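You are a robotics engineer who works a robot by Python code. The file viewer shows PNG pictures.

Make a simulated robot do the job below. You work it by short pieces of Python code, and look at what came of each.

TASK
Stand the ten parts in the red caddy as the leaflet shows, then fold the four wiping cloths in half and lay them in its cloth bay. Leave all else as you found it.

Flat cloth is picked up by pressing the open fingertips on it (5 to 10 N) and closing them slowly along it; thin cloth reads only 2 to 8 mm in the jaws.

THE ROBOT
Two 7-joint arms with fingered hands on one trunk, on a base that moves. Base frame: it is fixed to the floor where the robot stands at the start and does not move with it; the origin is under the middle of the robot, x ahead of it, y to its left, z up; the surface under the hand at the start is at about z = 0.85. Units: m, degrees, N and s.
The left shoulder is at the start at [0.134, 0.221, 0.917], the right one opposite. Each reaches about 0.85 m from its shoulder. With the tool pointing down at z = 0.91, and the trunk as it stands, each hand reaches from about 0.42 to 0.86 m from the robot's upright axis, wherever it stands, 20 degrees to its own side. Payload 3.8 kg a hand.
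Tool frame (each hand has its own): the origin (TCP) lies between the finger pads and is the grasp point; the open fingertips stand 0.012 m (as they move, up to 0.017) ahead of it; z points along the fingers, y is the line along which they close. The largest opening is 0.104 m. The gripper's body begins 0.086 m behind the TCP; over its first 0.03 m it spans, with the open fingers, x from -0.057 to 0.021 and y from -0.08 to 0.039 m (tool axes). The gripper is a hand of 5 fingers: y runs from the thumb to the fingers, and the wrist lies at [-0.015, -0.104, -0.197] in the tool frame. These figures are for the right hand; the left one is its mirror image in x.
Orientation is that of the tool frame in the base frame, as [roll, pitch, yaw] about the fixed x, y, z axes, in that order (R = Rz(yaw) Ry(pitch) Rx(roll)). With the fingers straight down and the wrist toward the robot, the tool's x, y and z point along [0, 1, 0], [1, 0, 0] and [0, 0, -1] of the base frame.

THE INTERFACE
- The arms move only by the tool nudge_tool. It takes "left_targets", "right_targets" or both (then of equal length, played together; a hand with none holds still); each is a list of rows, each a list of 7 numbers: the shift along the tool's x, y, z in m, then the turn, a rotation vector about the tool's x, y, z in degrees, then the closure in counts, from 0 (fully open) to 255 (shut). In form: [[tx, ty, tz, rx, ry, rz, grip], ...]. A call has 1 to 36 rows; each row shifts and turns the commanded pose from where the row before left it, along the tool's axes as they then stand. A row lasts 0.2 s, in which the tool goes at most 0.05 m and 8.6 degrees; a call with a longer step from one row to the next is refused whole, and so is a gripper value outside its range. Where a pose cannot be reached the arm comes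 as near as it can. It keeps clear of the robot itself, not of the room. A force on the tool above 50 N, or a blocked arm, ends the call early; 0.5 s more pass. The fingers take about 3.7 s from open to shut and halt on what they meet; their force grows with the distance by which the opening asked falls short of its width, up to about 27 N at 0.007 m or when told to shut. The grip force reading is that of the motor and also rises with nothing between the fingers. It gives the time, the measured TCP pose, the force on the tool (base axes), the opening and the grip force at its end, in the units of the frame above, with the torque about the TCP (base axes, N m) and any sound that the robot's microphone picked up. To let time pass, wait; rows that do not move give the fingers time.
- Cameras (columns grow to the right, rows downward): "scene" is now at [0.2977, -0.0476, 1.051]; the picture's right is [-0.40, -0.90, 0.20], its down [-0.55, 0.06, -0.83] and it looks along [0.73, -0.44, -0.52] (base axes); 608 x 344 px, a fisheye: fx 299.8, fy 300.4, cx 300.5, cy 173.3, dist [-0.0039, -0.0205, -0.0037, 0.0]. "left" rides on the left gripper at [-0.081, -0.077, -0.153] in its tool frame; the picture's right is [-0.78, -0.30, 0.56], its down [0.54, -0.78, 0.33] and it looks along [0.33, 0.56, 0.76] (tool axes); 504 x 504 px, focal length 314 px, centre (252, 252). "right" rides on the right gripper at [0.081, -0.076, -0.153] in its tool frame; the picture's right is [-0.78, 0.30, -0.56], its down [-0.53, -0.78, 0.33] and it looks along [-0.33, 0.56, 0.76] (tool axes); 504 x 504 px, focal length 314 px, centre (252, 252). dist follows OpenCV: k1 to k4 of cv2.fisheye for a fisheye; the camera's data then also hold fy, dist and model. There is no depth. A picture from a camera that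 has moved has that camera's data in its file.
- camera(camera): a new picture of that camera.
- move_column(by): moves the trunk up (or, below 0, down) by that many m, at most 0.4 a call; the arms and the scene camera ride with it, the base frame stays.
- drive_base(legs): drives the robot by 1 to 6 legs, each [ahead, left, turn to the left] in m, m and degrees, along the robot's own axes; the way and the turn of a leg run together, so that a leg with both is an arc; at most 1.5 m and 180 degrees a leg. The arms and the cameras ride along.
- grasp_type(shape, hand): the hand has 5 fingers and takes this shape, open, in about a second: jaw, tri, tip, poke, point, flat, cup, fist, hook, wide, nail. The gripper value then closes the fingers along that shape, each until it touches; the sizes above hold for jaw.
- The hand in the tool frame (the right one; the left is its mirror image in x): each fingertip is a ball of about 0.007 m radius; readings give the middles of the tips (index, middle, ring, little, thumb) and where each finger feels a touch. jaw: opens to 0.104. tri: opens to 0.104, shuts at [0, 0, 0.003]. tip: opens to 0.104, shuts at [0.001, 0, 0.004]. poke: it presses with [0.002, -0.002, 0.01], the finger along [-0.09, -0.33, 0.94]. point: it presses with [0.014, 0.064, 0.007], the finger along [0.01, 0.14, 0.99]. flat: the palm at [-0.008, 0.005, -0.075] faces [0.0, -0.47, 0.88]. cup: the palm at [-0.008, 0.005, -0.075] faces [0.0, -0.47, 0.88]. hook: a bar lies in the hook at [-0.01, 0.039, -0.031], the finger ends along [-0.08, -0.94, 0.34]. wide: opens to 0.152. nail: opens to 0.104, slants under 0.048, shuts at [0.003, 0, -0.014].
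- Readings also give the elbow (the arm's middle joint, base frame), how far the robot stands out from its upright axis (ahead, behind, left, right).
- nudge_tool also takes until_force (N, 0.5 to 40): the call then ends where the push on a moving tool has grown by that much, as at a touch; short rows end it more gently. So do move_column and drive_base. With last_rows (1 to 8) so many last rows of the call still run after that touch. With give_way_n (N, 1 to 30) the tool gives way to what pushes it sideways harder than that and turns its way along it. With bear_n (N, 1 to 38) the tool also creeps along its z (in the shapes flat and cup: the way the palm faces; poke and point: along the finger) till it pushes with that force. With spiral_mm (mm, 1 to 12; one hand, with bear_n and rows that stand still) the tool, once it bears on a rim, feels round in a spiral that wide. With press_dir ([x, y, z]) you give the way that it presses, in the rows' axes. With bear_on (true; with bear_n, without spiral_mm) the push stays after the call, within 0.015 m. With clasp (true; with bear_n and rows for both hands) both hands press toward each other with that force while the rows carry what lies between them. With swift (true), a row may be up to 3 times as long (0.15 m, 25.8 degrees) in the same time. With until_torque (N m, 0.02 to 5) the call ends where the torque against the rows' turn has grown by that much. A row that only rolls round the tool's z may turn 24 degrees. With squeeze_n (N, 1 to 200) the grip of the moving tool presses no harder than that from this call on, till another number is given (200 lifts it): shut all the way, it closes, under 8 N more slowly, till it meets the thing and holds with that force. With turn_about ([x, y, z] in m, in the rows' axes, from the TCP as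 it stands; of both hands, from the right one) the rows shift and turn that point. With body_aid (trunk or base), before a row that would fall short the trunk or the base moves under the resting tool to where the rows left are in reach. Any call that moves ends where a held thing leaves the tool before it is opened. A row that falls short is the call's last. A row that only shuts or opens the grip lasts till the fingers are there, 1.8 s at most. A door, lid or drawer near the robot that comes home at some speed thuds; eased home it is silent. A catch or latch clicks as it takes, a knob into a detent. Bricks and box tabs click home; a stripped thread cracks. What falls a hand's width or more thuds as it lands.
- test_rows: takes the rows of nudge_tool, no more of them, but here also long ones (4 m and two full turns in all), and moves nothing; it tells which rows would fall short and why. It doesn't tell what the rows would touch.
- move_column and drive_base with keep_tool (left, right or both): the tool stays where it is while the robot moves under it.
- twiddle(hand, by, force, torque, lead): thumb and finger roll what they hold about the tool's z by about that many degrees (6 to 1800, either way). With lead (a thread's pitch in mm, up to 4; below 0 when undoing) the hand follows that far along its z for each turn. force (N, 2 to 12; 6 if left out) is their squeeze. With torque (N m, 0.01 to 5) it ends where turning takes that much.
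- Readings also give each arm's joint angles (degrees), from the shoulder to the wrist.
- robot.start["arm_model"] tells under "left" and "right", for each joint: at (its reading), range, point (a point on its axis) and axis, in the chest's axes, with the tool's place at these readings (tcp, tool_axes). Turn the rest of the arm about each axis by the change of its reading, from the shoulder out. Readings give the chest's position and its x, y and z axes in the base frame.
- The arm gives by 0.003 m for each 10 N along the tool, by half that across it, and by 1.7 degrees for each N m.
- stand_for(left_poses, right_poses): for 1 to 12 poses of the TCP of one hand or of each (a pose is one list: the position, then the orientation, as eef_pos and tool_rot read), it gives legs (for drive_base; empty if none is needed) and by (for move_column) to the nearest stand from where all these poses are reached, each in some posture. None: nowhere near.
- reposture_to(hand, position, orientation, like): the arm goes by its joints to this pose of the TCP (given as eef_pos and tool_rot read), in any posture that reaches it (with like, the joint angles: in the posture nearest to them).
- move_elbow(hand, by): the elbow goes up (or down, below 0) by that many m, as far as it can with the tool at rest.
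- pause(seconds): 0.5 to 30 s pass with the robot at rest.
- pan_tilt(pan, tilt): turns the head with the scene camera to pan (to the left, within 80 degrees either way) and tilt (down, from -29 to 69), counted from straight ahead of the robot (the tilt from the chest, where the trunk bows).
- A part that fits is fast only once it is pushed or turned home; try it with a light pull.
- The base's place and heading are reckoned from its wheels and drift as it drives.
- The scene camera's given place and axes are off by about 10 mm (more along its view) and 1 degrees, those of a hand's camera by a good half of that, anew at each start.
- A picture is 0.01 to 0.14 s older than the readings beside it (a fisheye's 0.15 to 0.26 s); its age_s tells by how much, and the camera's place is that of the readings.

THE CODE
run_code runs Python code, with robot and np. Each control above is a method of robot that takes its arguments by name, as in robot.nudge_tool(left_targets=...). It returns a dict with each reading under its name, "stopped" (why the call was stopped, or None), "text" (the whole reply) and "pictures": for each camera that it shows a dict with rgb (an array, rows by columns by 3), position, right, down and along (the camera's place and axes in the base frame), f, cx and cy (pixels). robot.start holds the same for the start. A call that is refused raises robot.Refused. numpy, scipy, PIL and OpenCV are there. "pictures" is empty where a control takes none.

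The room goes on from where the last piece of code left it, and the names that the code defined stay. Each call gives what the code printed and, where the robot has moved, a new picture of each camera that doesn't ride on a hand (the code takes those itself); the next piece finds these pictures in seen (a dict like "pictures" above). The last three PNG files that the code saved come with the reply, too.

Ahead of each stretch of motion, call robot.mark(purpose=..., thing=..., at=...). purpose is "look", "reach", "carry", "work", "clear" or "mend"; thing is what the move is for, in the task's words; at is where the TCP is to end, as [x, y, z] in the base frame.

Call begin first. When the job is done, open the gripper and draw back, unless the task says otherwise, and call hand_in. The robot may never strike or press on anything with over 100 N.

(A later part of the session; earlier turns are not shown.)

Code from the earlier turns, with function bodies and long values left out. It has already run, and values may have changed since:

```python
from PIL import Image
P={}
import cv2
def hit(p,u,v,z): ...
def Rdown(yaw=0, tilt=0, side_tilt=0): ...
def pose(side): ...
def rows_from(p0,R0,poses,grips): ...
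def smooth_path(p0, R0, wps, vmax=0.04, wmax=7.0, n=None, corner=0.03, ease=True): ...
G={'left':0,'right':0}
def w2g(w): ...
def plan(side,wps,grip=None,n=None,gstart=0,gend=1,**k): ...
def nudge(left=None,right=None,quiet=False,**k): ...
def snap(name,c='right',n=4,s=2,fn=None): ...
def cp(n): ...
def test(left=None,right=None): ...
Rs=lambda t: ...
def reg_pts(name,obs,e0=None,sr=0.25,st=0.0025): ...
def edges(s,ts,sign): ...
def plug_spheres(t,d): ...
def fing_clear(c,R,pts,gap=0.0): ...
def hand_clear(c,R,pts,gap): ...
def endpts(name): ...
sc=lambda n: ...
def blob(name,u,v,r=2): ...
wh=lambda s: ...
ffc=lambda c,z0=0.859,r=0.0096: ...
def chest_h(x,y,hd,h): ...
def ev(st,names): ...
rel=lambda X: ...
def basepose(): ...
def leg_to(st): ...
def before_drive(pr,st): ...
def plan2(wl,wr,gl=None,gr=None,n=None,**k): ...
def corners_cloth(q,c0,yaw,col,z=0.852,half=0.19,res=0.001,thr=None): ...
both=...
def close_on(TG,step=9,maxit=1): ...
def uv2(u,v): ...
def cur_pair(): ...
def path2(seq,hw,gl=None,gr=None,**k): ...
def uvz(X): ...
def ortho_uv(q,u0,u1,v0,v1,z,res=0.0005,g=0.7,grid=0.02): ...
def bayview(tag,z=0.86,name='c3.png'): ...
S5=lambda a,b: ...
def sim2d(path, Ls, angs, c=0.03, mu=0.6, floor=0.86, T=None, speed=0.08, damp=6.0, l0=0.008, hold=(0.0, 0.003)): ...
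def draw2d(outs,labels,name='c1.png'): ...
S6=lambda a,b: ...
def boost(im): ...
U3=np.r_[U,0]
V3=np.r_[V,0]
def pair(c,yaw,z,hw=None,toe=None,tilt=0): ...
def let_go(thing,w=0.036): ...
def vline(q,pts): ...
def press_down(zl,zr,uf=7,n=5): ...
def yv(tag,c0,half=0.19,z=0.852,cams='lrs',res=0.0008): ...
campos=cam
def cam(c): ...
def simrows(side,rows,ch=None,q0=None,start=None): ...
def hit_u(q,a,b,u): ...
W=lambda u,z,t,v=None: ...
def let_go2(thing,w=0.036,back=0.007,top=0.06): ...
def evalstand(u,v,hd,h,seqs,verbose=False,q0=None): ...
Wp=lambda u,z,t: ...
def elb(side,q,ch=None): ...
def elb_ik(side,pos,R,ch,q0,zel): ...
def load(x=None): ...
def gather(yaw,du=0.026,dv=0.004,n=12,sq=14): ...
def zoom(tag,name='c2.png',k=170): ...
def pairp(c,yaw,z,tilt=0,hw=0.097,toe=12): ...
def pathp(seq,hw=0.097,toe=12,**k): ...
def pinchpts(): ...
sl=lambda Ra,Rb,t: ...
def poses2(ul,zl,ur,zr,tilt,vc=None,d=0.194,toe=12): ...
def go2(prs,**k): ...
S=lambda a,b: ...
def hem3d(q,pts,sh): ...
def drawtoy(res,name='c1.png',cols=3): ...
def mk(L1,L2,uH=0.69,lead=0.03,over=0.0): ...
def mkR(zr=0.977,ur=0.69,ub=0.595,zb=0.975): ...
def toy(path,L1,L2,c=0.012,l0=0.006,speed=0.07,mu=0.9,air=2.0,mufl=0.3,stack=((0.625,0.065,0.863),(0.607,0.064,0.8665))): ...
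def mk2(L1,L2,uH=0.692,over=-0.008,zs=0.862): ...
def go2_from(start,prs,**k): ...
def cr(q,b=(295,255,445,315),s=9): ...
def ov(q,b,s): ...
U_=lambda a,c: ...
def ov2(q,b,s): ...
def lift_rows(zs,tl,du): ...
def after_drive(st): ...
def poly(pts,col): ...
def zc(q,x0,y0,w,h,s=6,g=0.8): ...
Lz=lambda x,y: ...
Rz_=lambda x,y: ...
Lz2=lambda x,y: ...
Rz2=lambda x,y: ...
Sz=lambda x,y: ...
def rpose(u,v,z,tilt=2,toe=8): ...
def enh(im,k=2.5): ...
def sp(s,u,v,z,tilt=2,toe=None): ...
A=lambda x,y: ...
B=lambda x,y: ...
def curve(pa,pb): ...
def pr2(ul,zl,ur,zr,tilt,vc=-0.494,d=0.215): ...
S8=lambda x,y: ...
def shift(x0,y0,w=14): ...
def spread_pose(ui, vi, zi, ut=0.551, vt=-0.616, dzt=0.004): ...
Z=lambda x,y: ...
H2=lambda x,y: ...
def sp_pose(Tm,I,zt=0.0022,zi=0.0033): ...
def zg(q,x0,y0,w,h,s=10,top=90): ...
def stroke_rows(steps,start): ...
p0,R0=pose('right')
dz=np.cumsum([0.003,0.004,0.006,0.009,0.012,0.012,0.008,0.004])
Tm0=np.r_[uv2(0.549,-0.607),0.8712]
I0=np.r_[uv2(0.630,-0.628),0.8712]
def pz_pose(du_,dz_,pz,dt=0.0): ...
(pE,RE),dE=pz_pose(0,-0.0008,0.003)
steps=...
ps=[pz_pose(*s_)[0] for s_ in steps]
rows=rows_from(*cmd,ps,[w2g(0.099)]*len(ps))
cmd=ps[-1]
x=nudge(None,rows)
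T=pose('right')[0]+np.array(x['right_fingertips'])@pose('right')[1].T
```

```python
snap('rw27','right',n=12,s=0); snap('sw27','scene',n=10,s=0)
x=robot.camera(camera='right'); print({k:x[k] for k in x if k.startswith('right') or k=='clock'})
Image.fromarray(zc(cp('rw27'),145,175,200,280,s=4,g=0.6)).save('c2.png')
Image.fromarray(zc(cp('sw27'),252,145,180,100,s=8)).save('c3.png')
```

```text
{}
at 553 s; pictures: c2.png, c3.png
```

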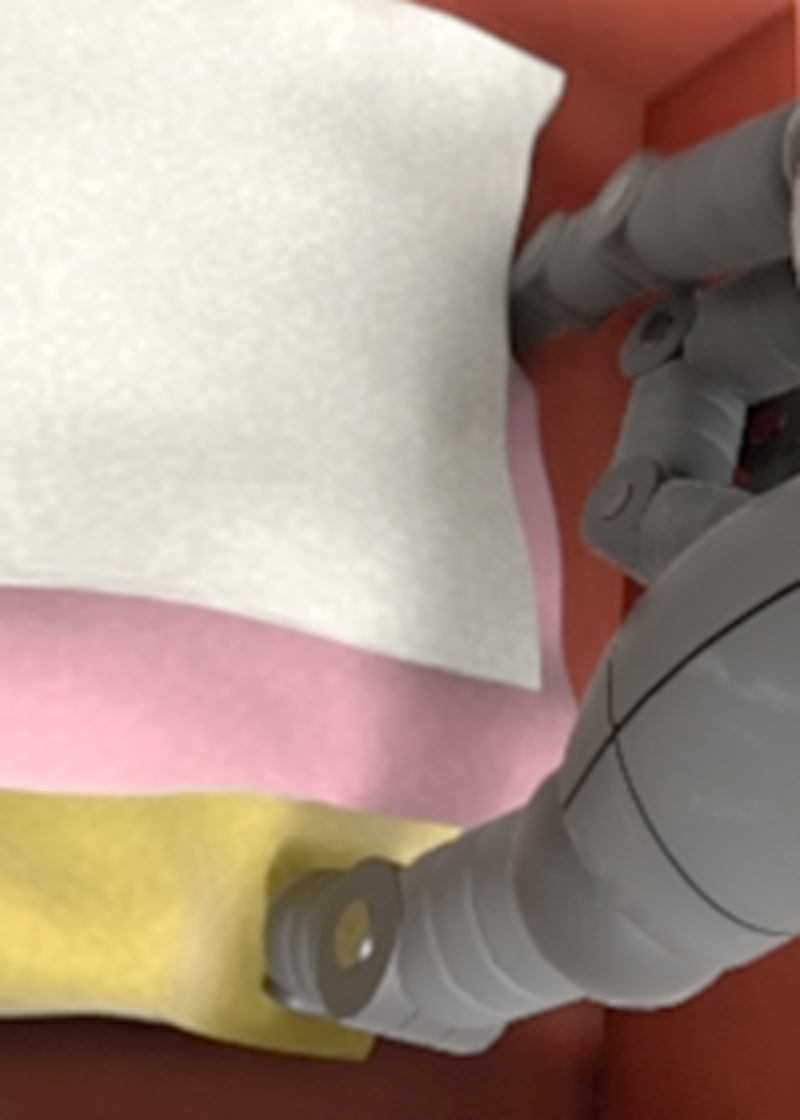

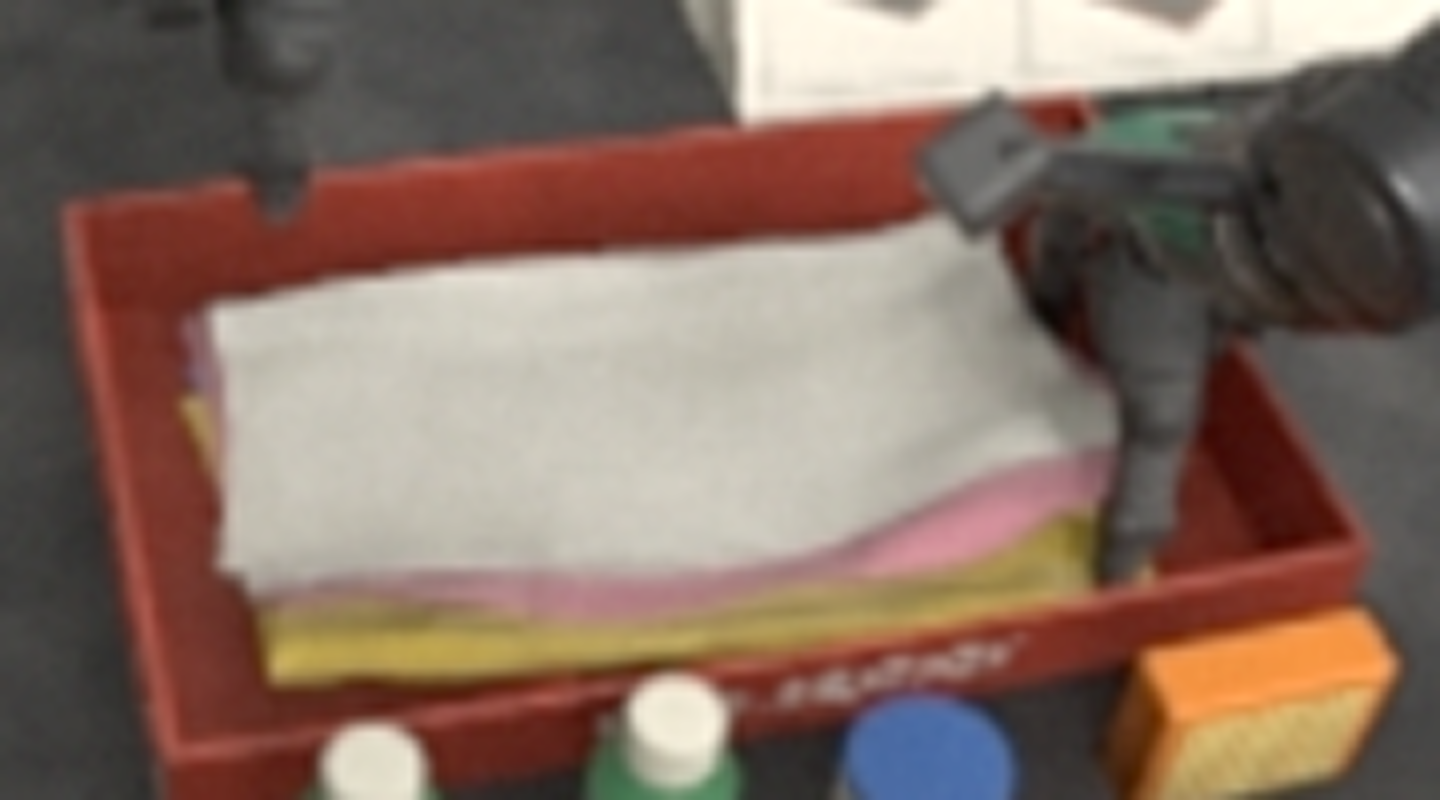

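```python
p0,R0=pose('right')
robot.mark(purpose='clear',thing='pink wiping cloth',at=(p0+[0,0,0.05]).tolist())
dz=np.cumsum([0.005,0.006,0.008,0.011,0.012,0.010,0.006])
x=nudge(None,rows_from(p0,R0,[(p0+[0,0,z]-V3*0.003*min(1,z/0.02),R0) for z in dz],[G['right']]*len(dz)))
print(x['right_fingertips'])
snap('rw28','right',n=10,s=0); snap('sw28','scene',n=8,s=0)
Image.fromarray(zc(cp('sw28'),252,145,180,100,s=8)).save('c3.png')
Image.fromarray(zc(cp('rw28'),110,190,200,260,s=4,g=0.6)).save('c2.png')
Image.fromarray(np.hstack([ortho_uv(cp(k),0.51,0.72,-0.67,-0.53,0.868,res=0.00025,grid=0.01,g=0.6) for k in ('rw24','rw28')])).save('c1.png')
```

```text
t 555.9 stopped: None
right [0.5143, -0.6952, 0.927] [179.9, -0.3, 70.7] F [0.2, 0.1, -0.1] T [-0.01, 0.02, -0.02] w 0.0941 gf 0.1 q [25.2, 47.3, -14.1, 104.8, 33.0, -78.0, 32.6]
  right joints allow a turn about the tool's z of : [60.0, -140.0]
  stops so far : 1
[[0.0002, 0.0561, 0.003], [-0.0088, -0.0037, -0.047], [-0.0247, -0.0069, -0.0543], [-0.0364, -0.0083, -0.0621], [-0.0005, -0.0581, 0.0022]]
at 556 s; pictures: scene, c3.png, c2.png, c1.png
```

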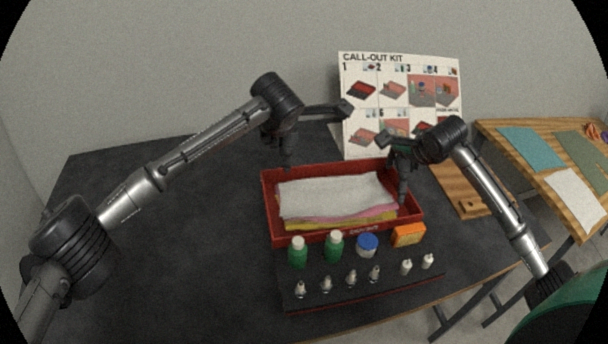

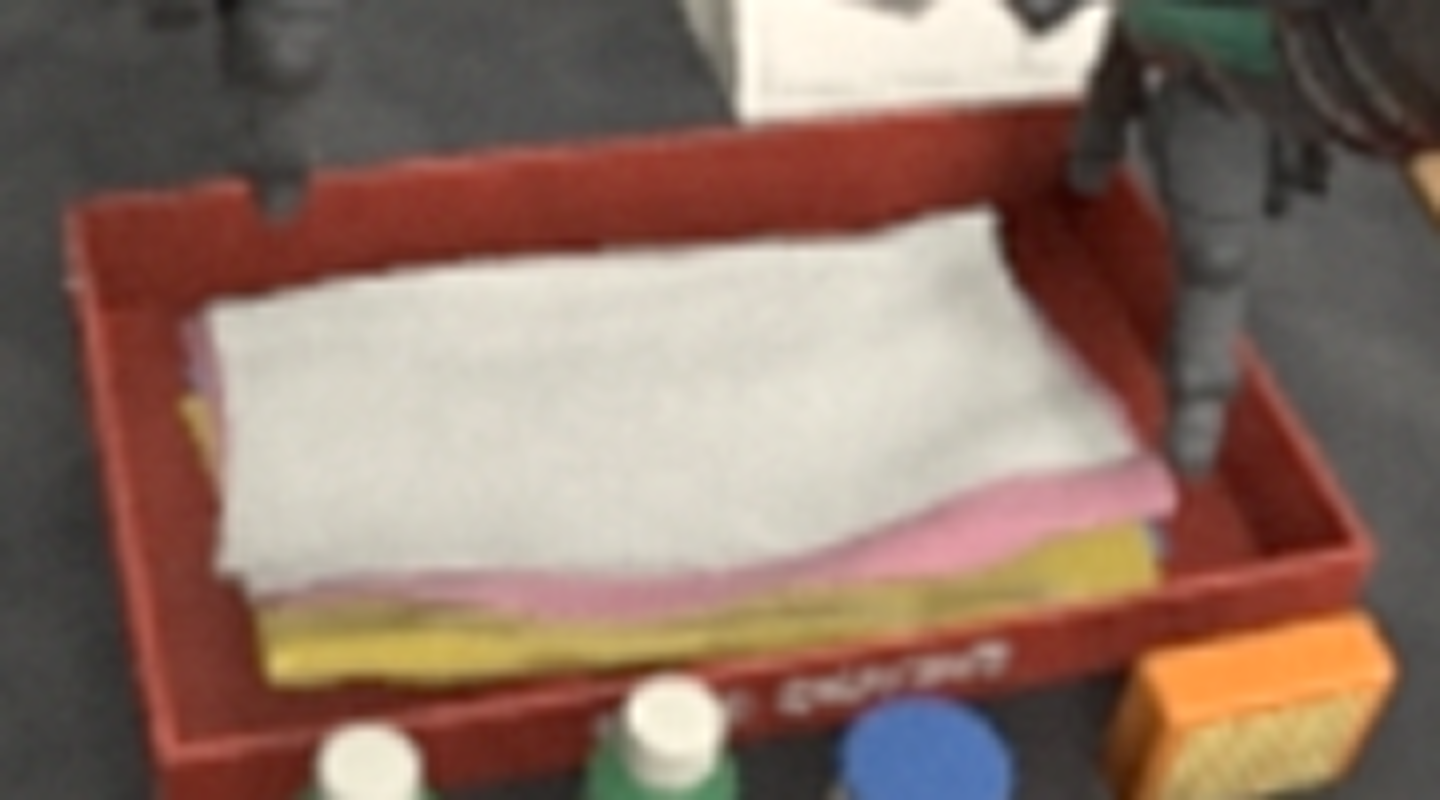

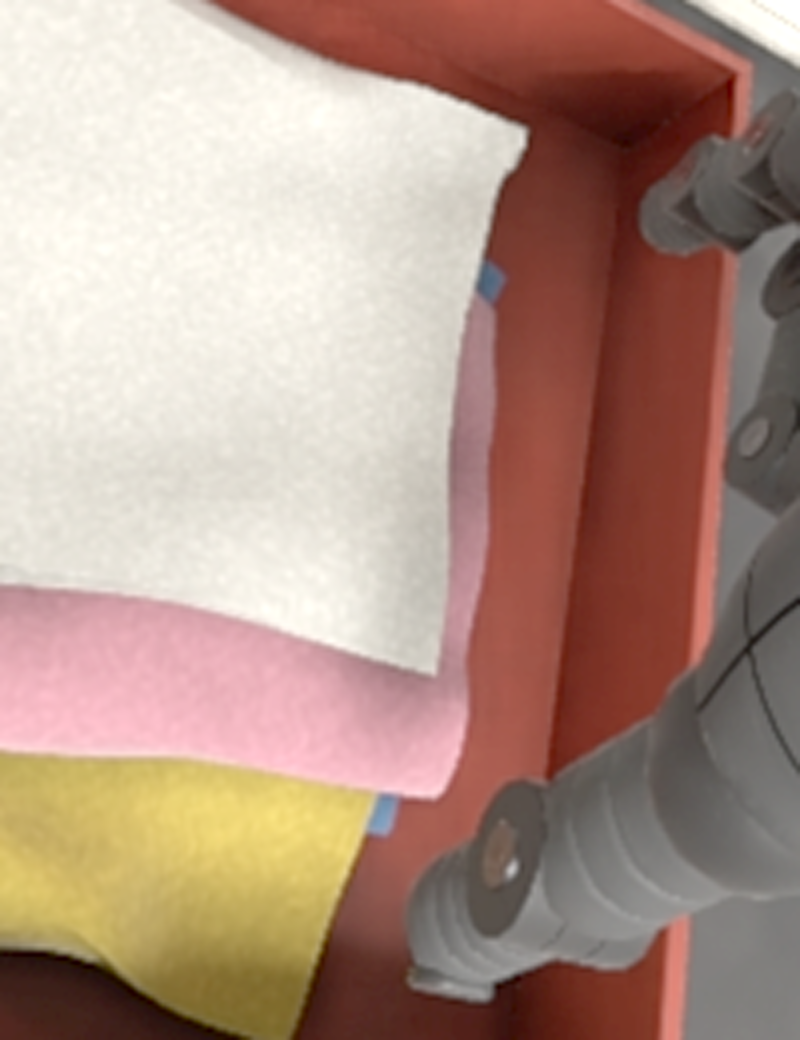

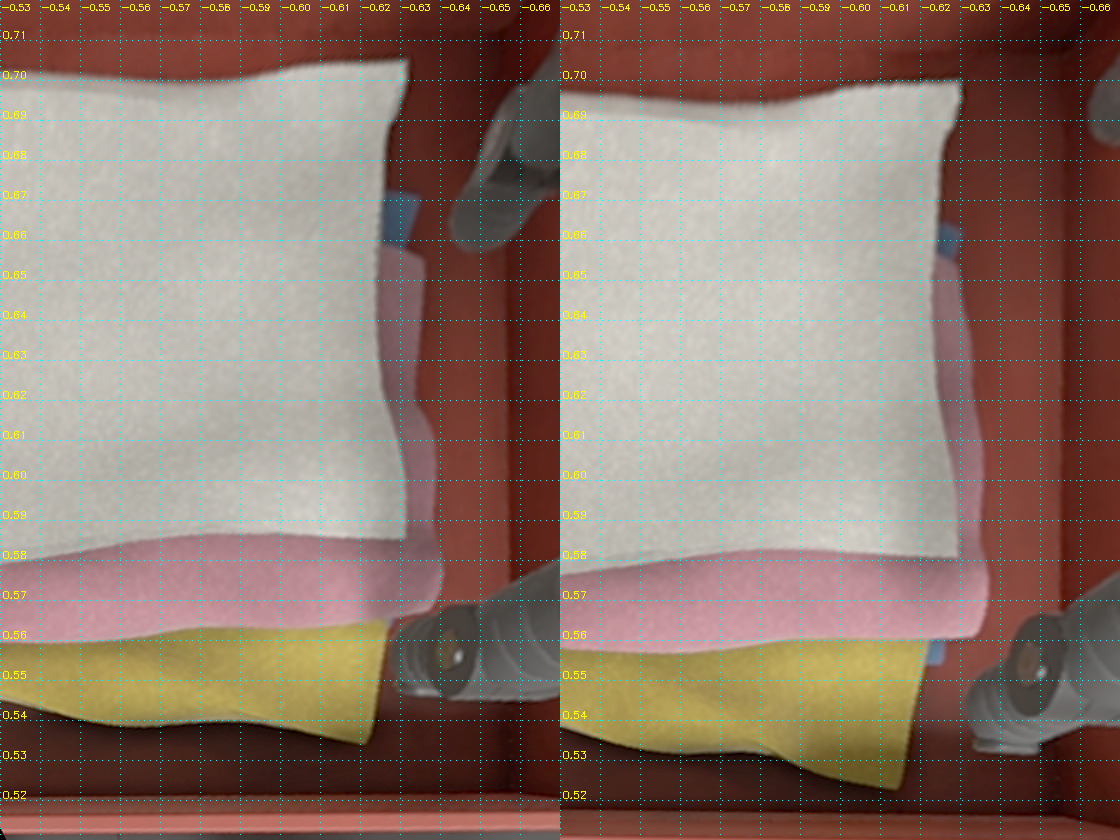

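```python
tl=(np.r_[uv2(0.53,-0.17),1.09],Rdown(-17,12)); tr=(np.r_[uv2(0.52,-0.66),1.10],Rdown(-10,12))
ml=(np.r_[uv2(0.64,-0.34),1.04],Rdown(-17,6)); mr=(np.r_[uv2(0.59,-0.63),1.02],Rdown(-16,4))
L,R=plan2([ml,tl],[mr,tr],gl=0,gr=0,vmax=0.03,corner=0.03); print(len(L))
for s_,r_ in (('left',L),('right',R)):
    o=simrows(s_,r_); E=np.array([elb(s_,q[:7]) for q in o]); print(s_,o[:,7].max().round(2),E[[0,len(E)//2,-1]].round(3),o[-1,:7].round(0))
a=smooth_path(*pose('left'),[ml,tl],n=len(L),vmax=0.03); b_=smooth_path(*pose('right'),[mr,tr],n=len(L),vmax=0.03)
print('cams',[np.linalg.norm(campos('left',*p_)-campos('right',*q_)).round(3) for p_,q_ in zip(a,b_)])
robot.mark(purpose='clear',thing='red caddy',at=tr[0].tolist())
if test(L,R):
    x=nudge(L,R); both('z0'); snap('sz0','scene',n=16,s=0)
    Image.fromarray(zc(cp('sz0'),245,145,220,180,s=6)).save('c3.png')
```

```text
14
left 0.0 [[ 0.37  -0.079  1.125]
 [ 0.344  0.055  1.124]
 [ 0.278  0.15   1.134]] [ 67.  51. -52. 131.  44. -87.  56.]
right 0.0 [[ 0.194 -0.713  1.033]
 [ 0.18  -0.742  1.064]
 [ 0.139 -0.749  1.057]] [ 11.  55.  23. 127.  53. -87.  20.]
cams [np.float64(0.097), np.float64(0.104), np.float64(0.116), np.float64(0.131), np.float64(0.148), np.float64(0.168), np.float64(0.192), np.float64(0.218), np.float64(0.245), np.float64(0.273), np.float64(0.301), np.float64(0.324), np.float64(0.338), np.float64(0.342)]
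TEST: every row is in reach
t 559.2 stopped: None
left [0.5026, -0.2381, 1.0909] [168.2, 0.2, 73.0] F [0.3, -0.1, -0.7] T [-0.01, -0.02, 0.0] w 0.1039 gf 0.1 q [67.2, 50.5, -51.8, 130.9, 44.7, -87.6, 56.0]
right [0.4299, -0.7219, 1.0997] [168.2, 0.3, 80.1] F [0.0, 0.0, -0.3] T [-0.02, -0.03, -0.02] w 0.0952 gf 0.2 q [9.9, 56.8, 22.5, 126.5, 53.8, -85.9, 21.1]
  left joints allow a turn about the tool's z of : [220.0, -110.0]
  right joints allow a turn about the tool's z of : [60.0, -200.0]
  stops so far : 1
at 565 s; pictures: scene, c1.png, c3.png
```

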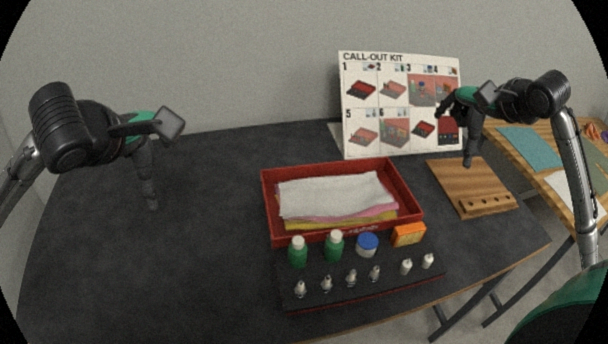

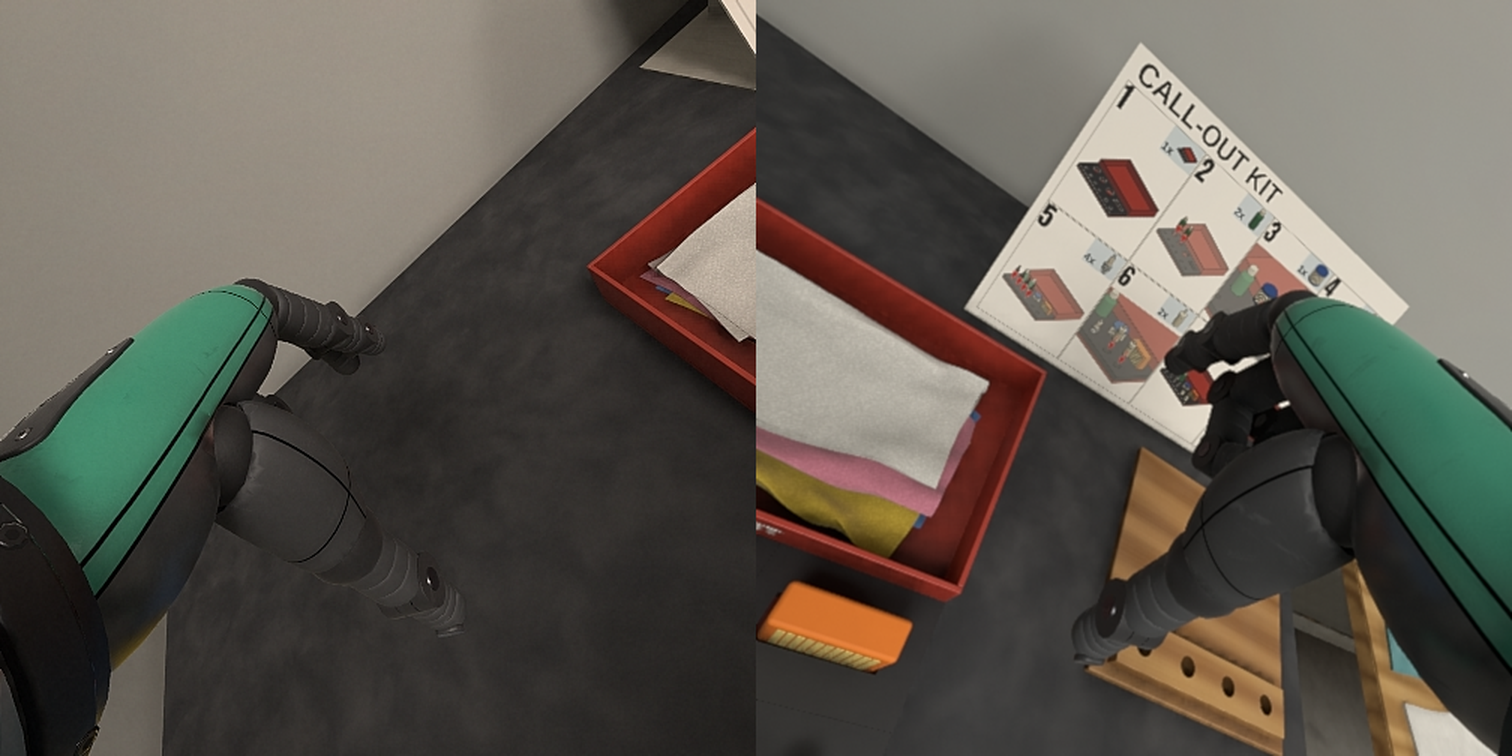

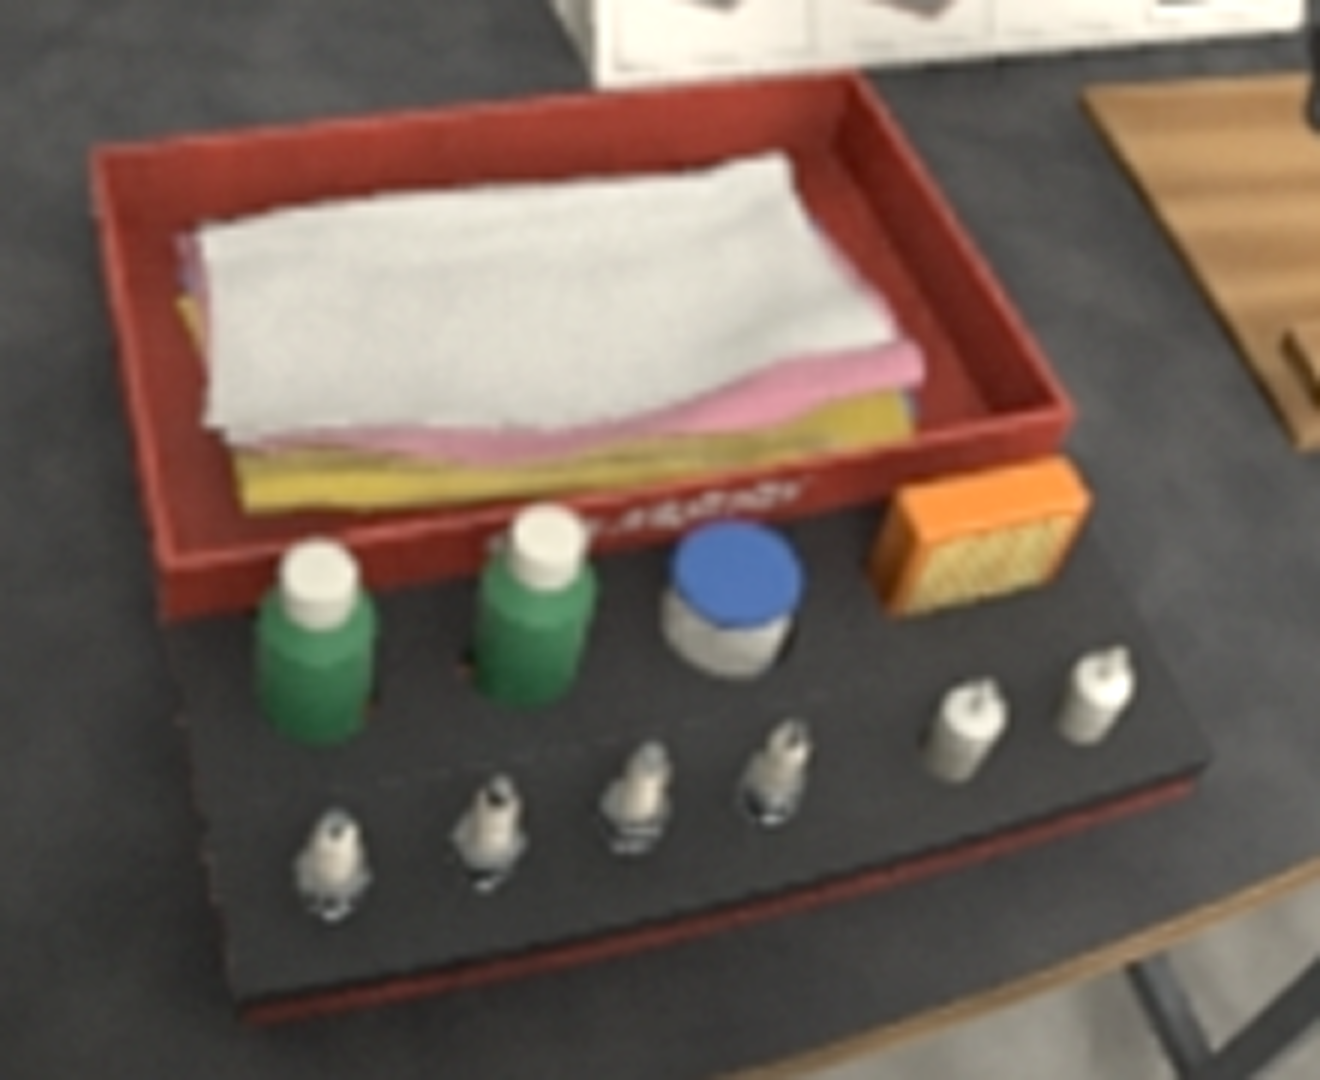

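```python
snap('sz1','scene',n=12,s=0)
a=cv2.cvtColor(P['sw4']['rgb'],cv2.COLOR_RGB2GRAY).astype(np.float32); b_=cv2.cvtColor(P['sz1']['rgb'],cv2.COLOR_RGB2GRAY).astype(np.float32)
def shift(x0,y0,w=8,m_=9):
    T=cv2.resize(a[y0-w:y0+w,x0-w:x0+w],None,fx=8,fy=8,interpolation=cv2.INTER_CUBIC); I=cv2.resize(b_[y0-w-m_:y0+w+m_,x0-w-m_:x0+w+m_],None,fx=8,fy=8,interpolation=cv2.INTER_CUBIC)
    m=cv2.matchTemplate(I,T,cv2.TM_CCOEFF_NORMED); yy,xx=np.unravel_index(m.argmax(),m.shape); return np.array([xx/8-m_,yy/8-m_]),m.max()
for nm,(x0,y0),z in [('plug1',(306,290),0.905),('plug2',(331,284),0.905),('plug3',(356,278),0.905),('plug4',(378,273),0.905),('tube1',(409,265),0.905),('tube2',(430,259),0.905),('bottle1',(303,244),0.94),('bottle2',(339,237),0.94),('oil filter',(370,242),0.92),('air filter',(410,234),0.91),('rim BL',(261,173),0.905),('rim FL',(275,243),0.905),('rim FR',(421,213),0.905),('leaflet',(350,58),1.08),('leaflet2',(385,146),0.88),('board',(434,163),0.86)]:
    d,sc=shift(x0,y0); print(nm,d,round(sc,2),((uvz(hit(cp('sz1'),x0+d[0],y0+d[1],z))-uvz(hit(cp('sw4'),x0,y0,z)))*1000).round(1)[:2])
print('change since last picture',np.abs(P['sz1']['rgb'].astype(float)-P['sz0']['rgb'])[150:320,250:460].max())
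Image.fromarray(np.vstack([zc(cp('sw4'),280,215,175,100,s=6),zc(cp('sz1'),276,216,175,100,s=6)])).save('c3.png')
```

```text
plug1 [-5.  -2.5] 0.92 [5.9 7.4]
plug2 [-4.25  -0.625] 0.92 [2.4 7.1]
plug3 [-4.625  0.   ] 0.94 [1.5 8.3]
plug4 [-3.625  0.625] 0.93 [0.1 7.4]
tube1 [-2.125  1.5  ] 0.98 [-2.3  6.1]
tube2 [-2.375  2.75 ] 0.98 [-4.7  8.5]
bottle1 [-5.  -0.5] 0.99 [2.1 8.4]
bottle2 [-3.125  0.   ] 0.98 [0.6 5.8]
oil filter [-3.5    0.125] 0.93 [0.8 7.2]
air filter [4. 0.] 0.84 [-2.9 -7.7]
rim BL [ 0.  -2.5] 0.77 [ 7.7 -0.8]
rim FL [-2.25 -2.25] 0.95 [5.2 3.5]
rim FR [-0.375  1.5  ] 0.91 [-4.5  3.8]
leaflet [ 0.    -0.375] 0.99 [0.5 0.1]
leaflet2 [ 0.375 -0.25 ] 0.99 [-0.3 -0.8]
board [ 0.25 -0.25] 0.99 [-0.2 -0.5]
change since last picture 5.0
at 570 s; pictures: c3.png
```

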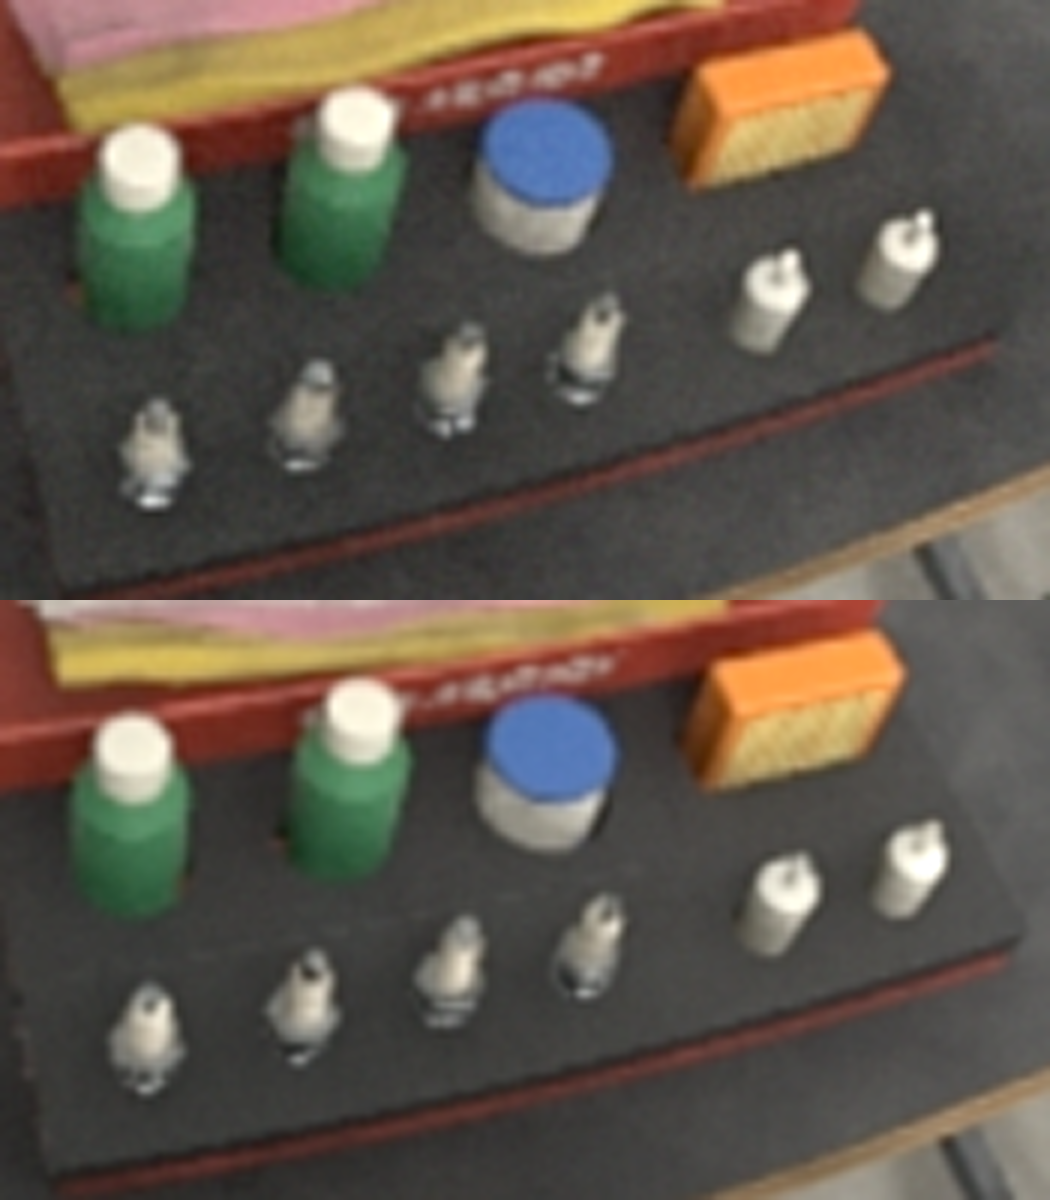

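```python
snap('rz1','right',n=5,s=0); snap('lz1','left',n=3,s=0); snap('rz2','right',n=5,s=0)
def df(a,b): return np.abs(cv2.GaussianBlur(P[a]['rgb'].astype(np.float32),(0,0),1)-cv2.GaussianBlur(P[b]['rgb'].astype(np.float32),(0,0),1)).max(2)
D=[df('rz0','rz1'),df('rz1','rz2'),df('lz0','lz1')]; print([d.max().round(1) for d in D])
Image.fromarray(np.hstack([np.clip(d*12,0,255).astype(np.uint8) for d in D])).save('c2.png')
```

```text
[np.float32(8.2), np.float32(3.2), np.float32(15.6)]
at 575 s; pictures: c2.png
```

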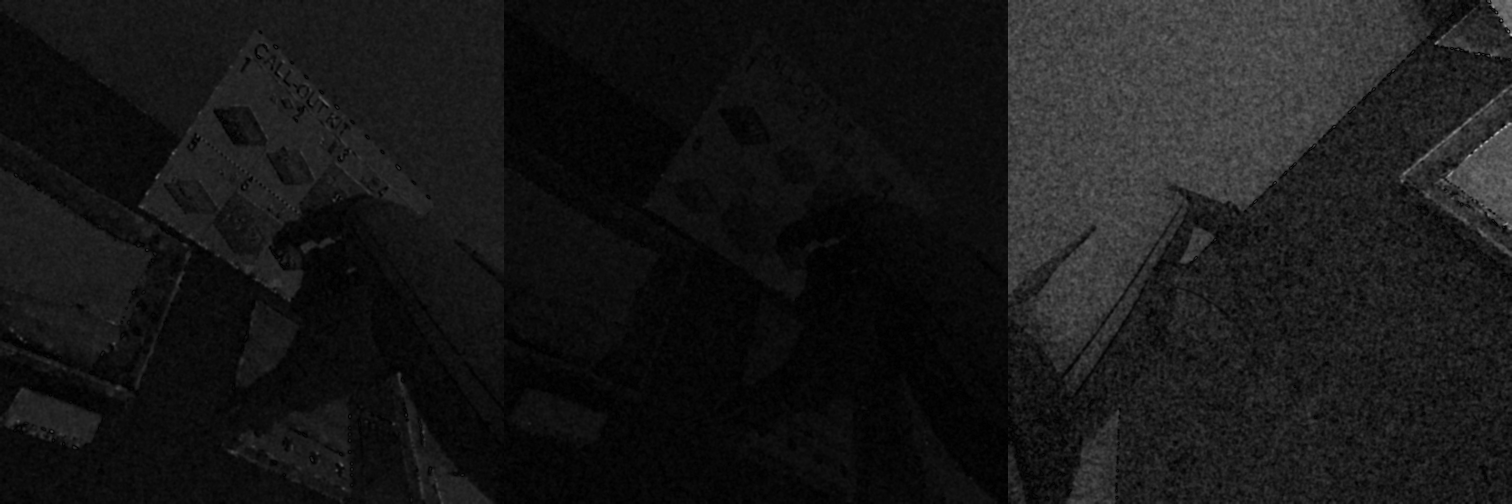

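Request:
hand_in()

```text
Handed in.
```

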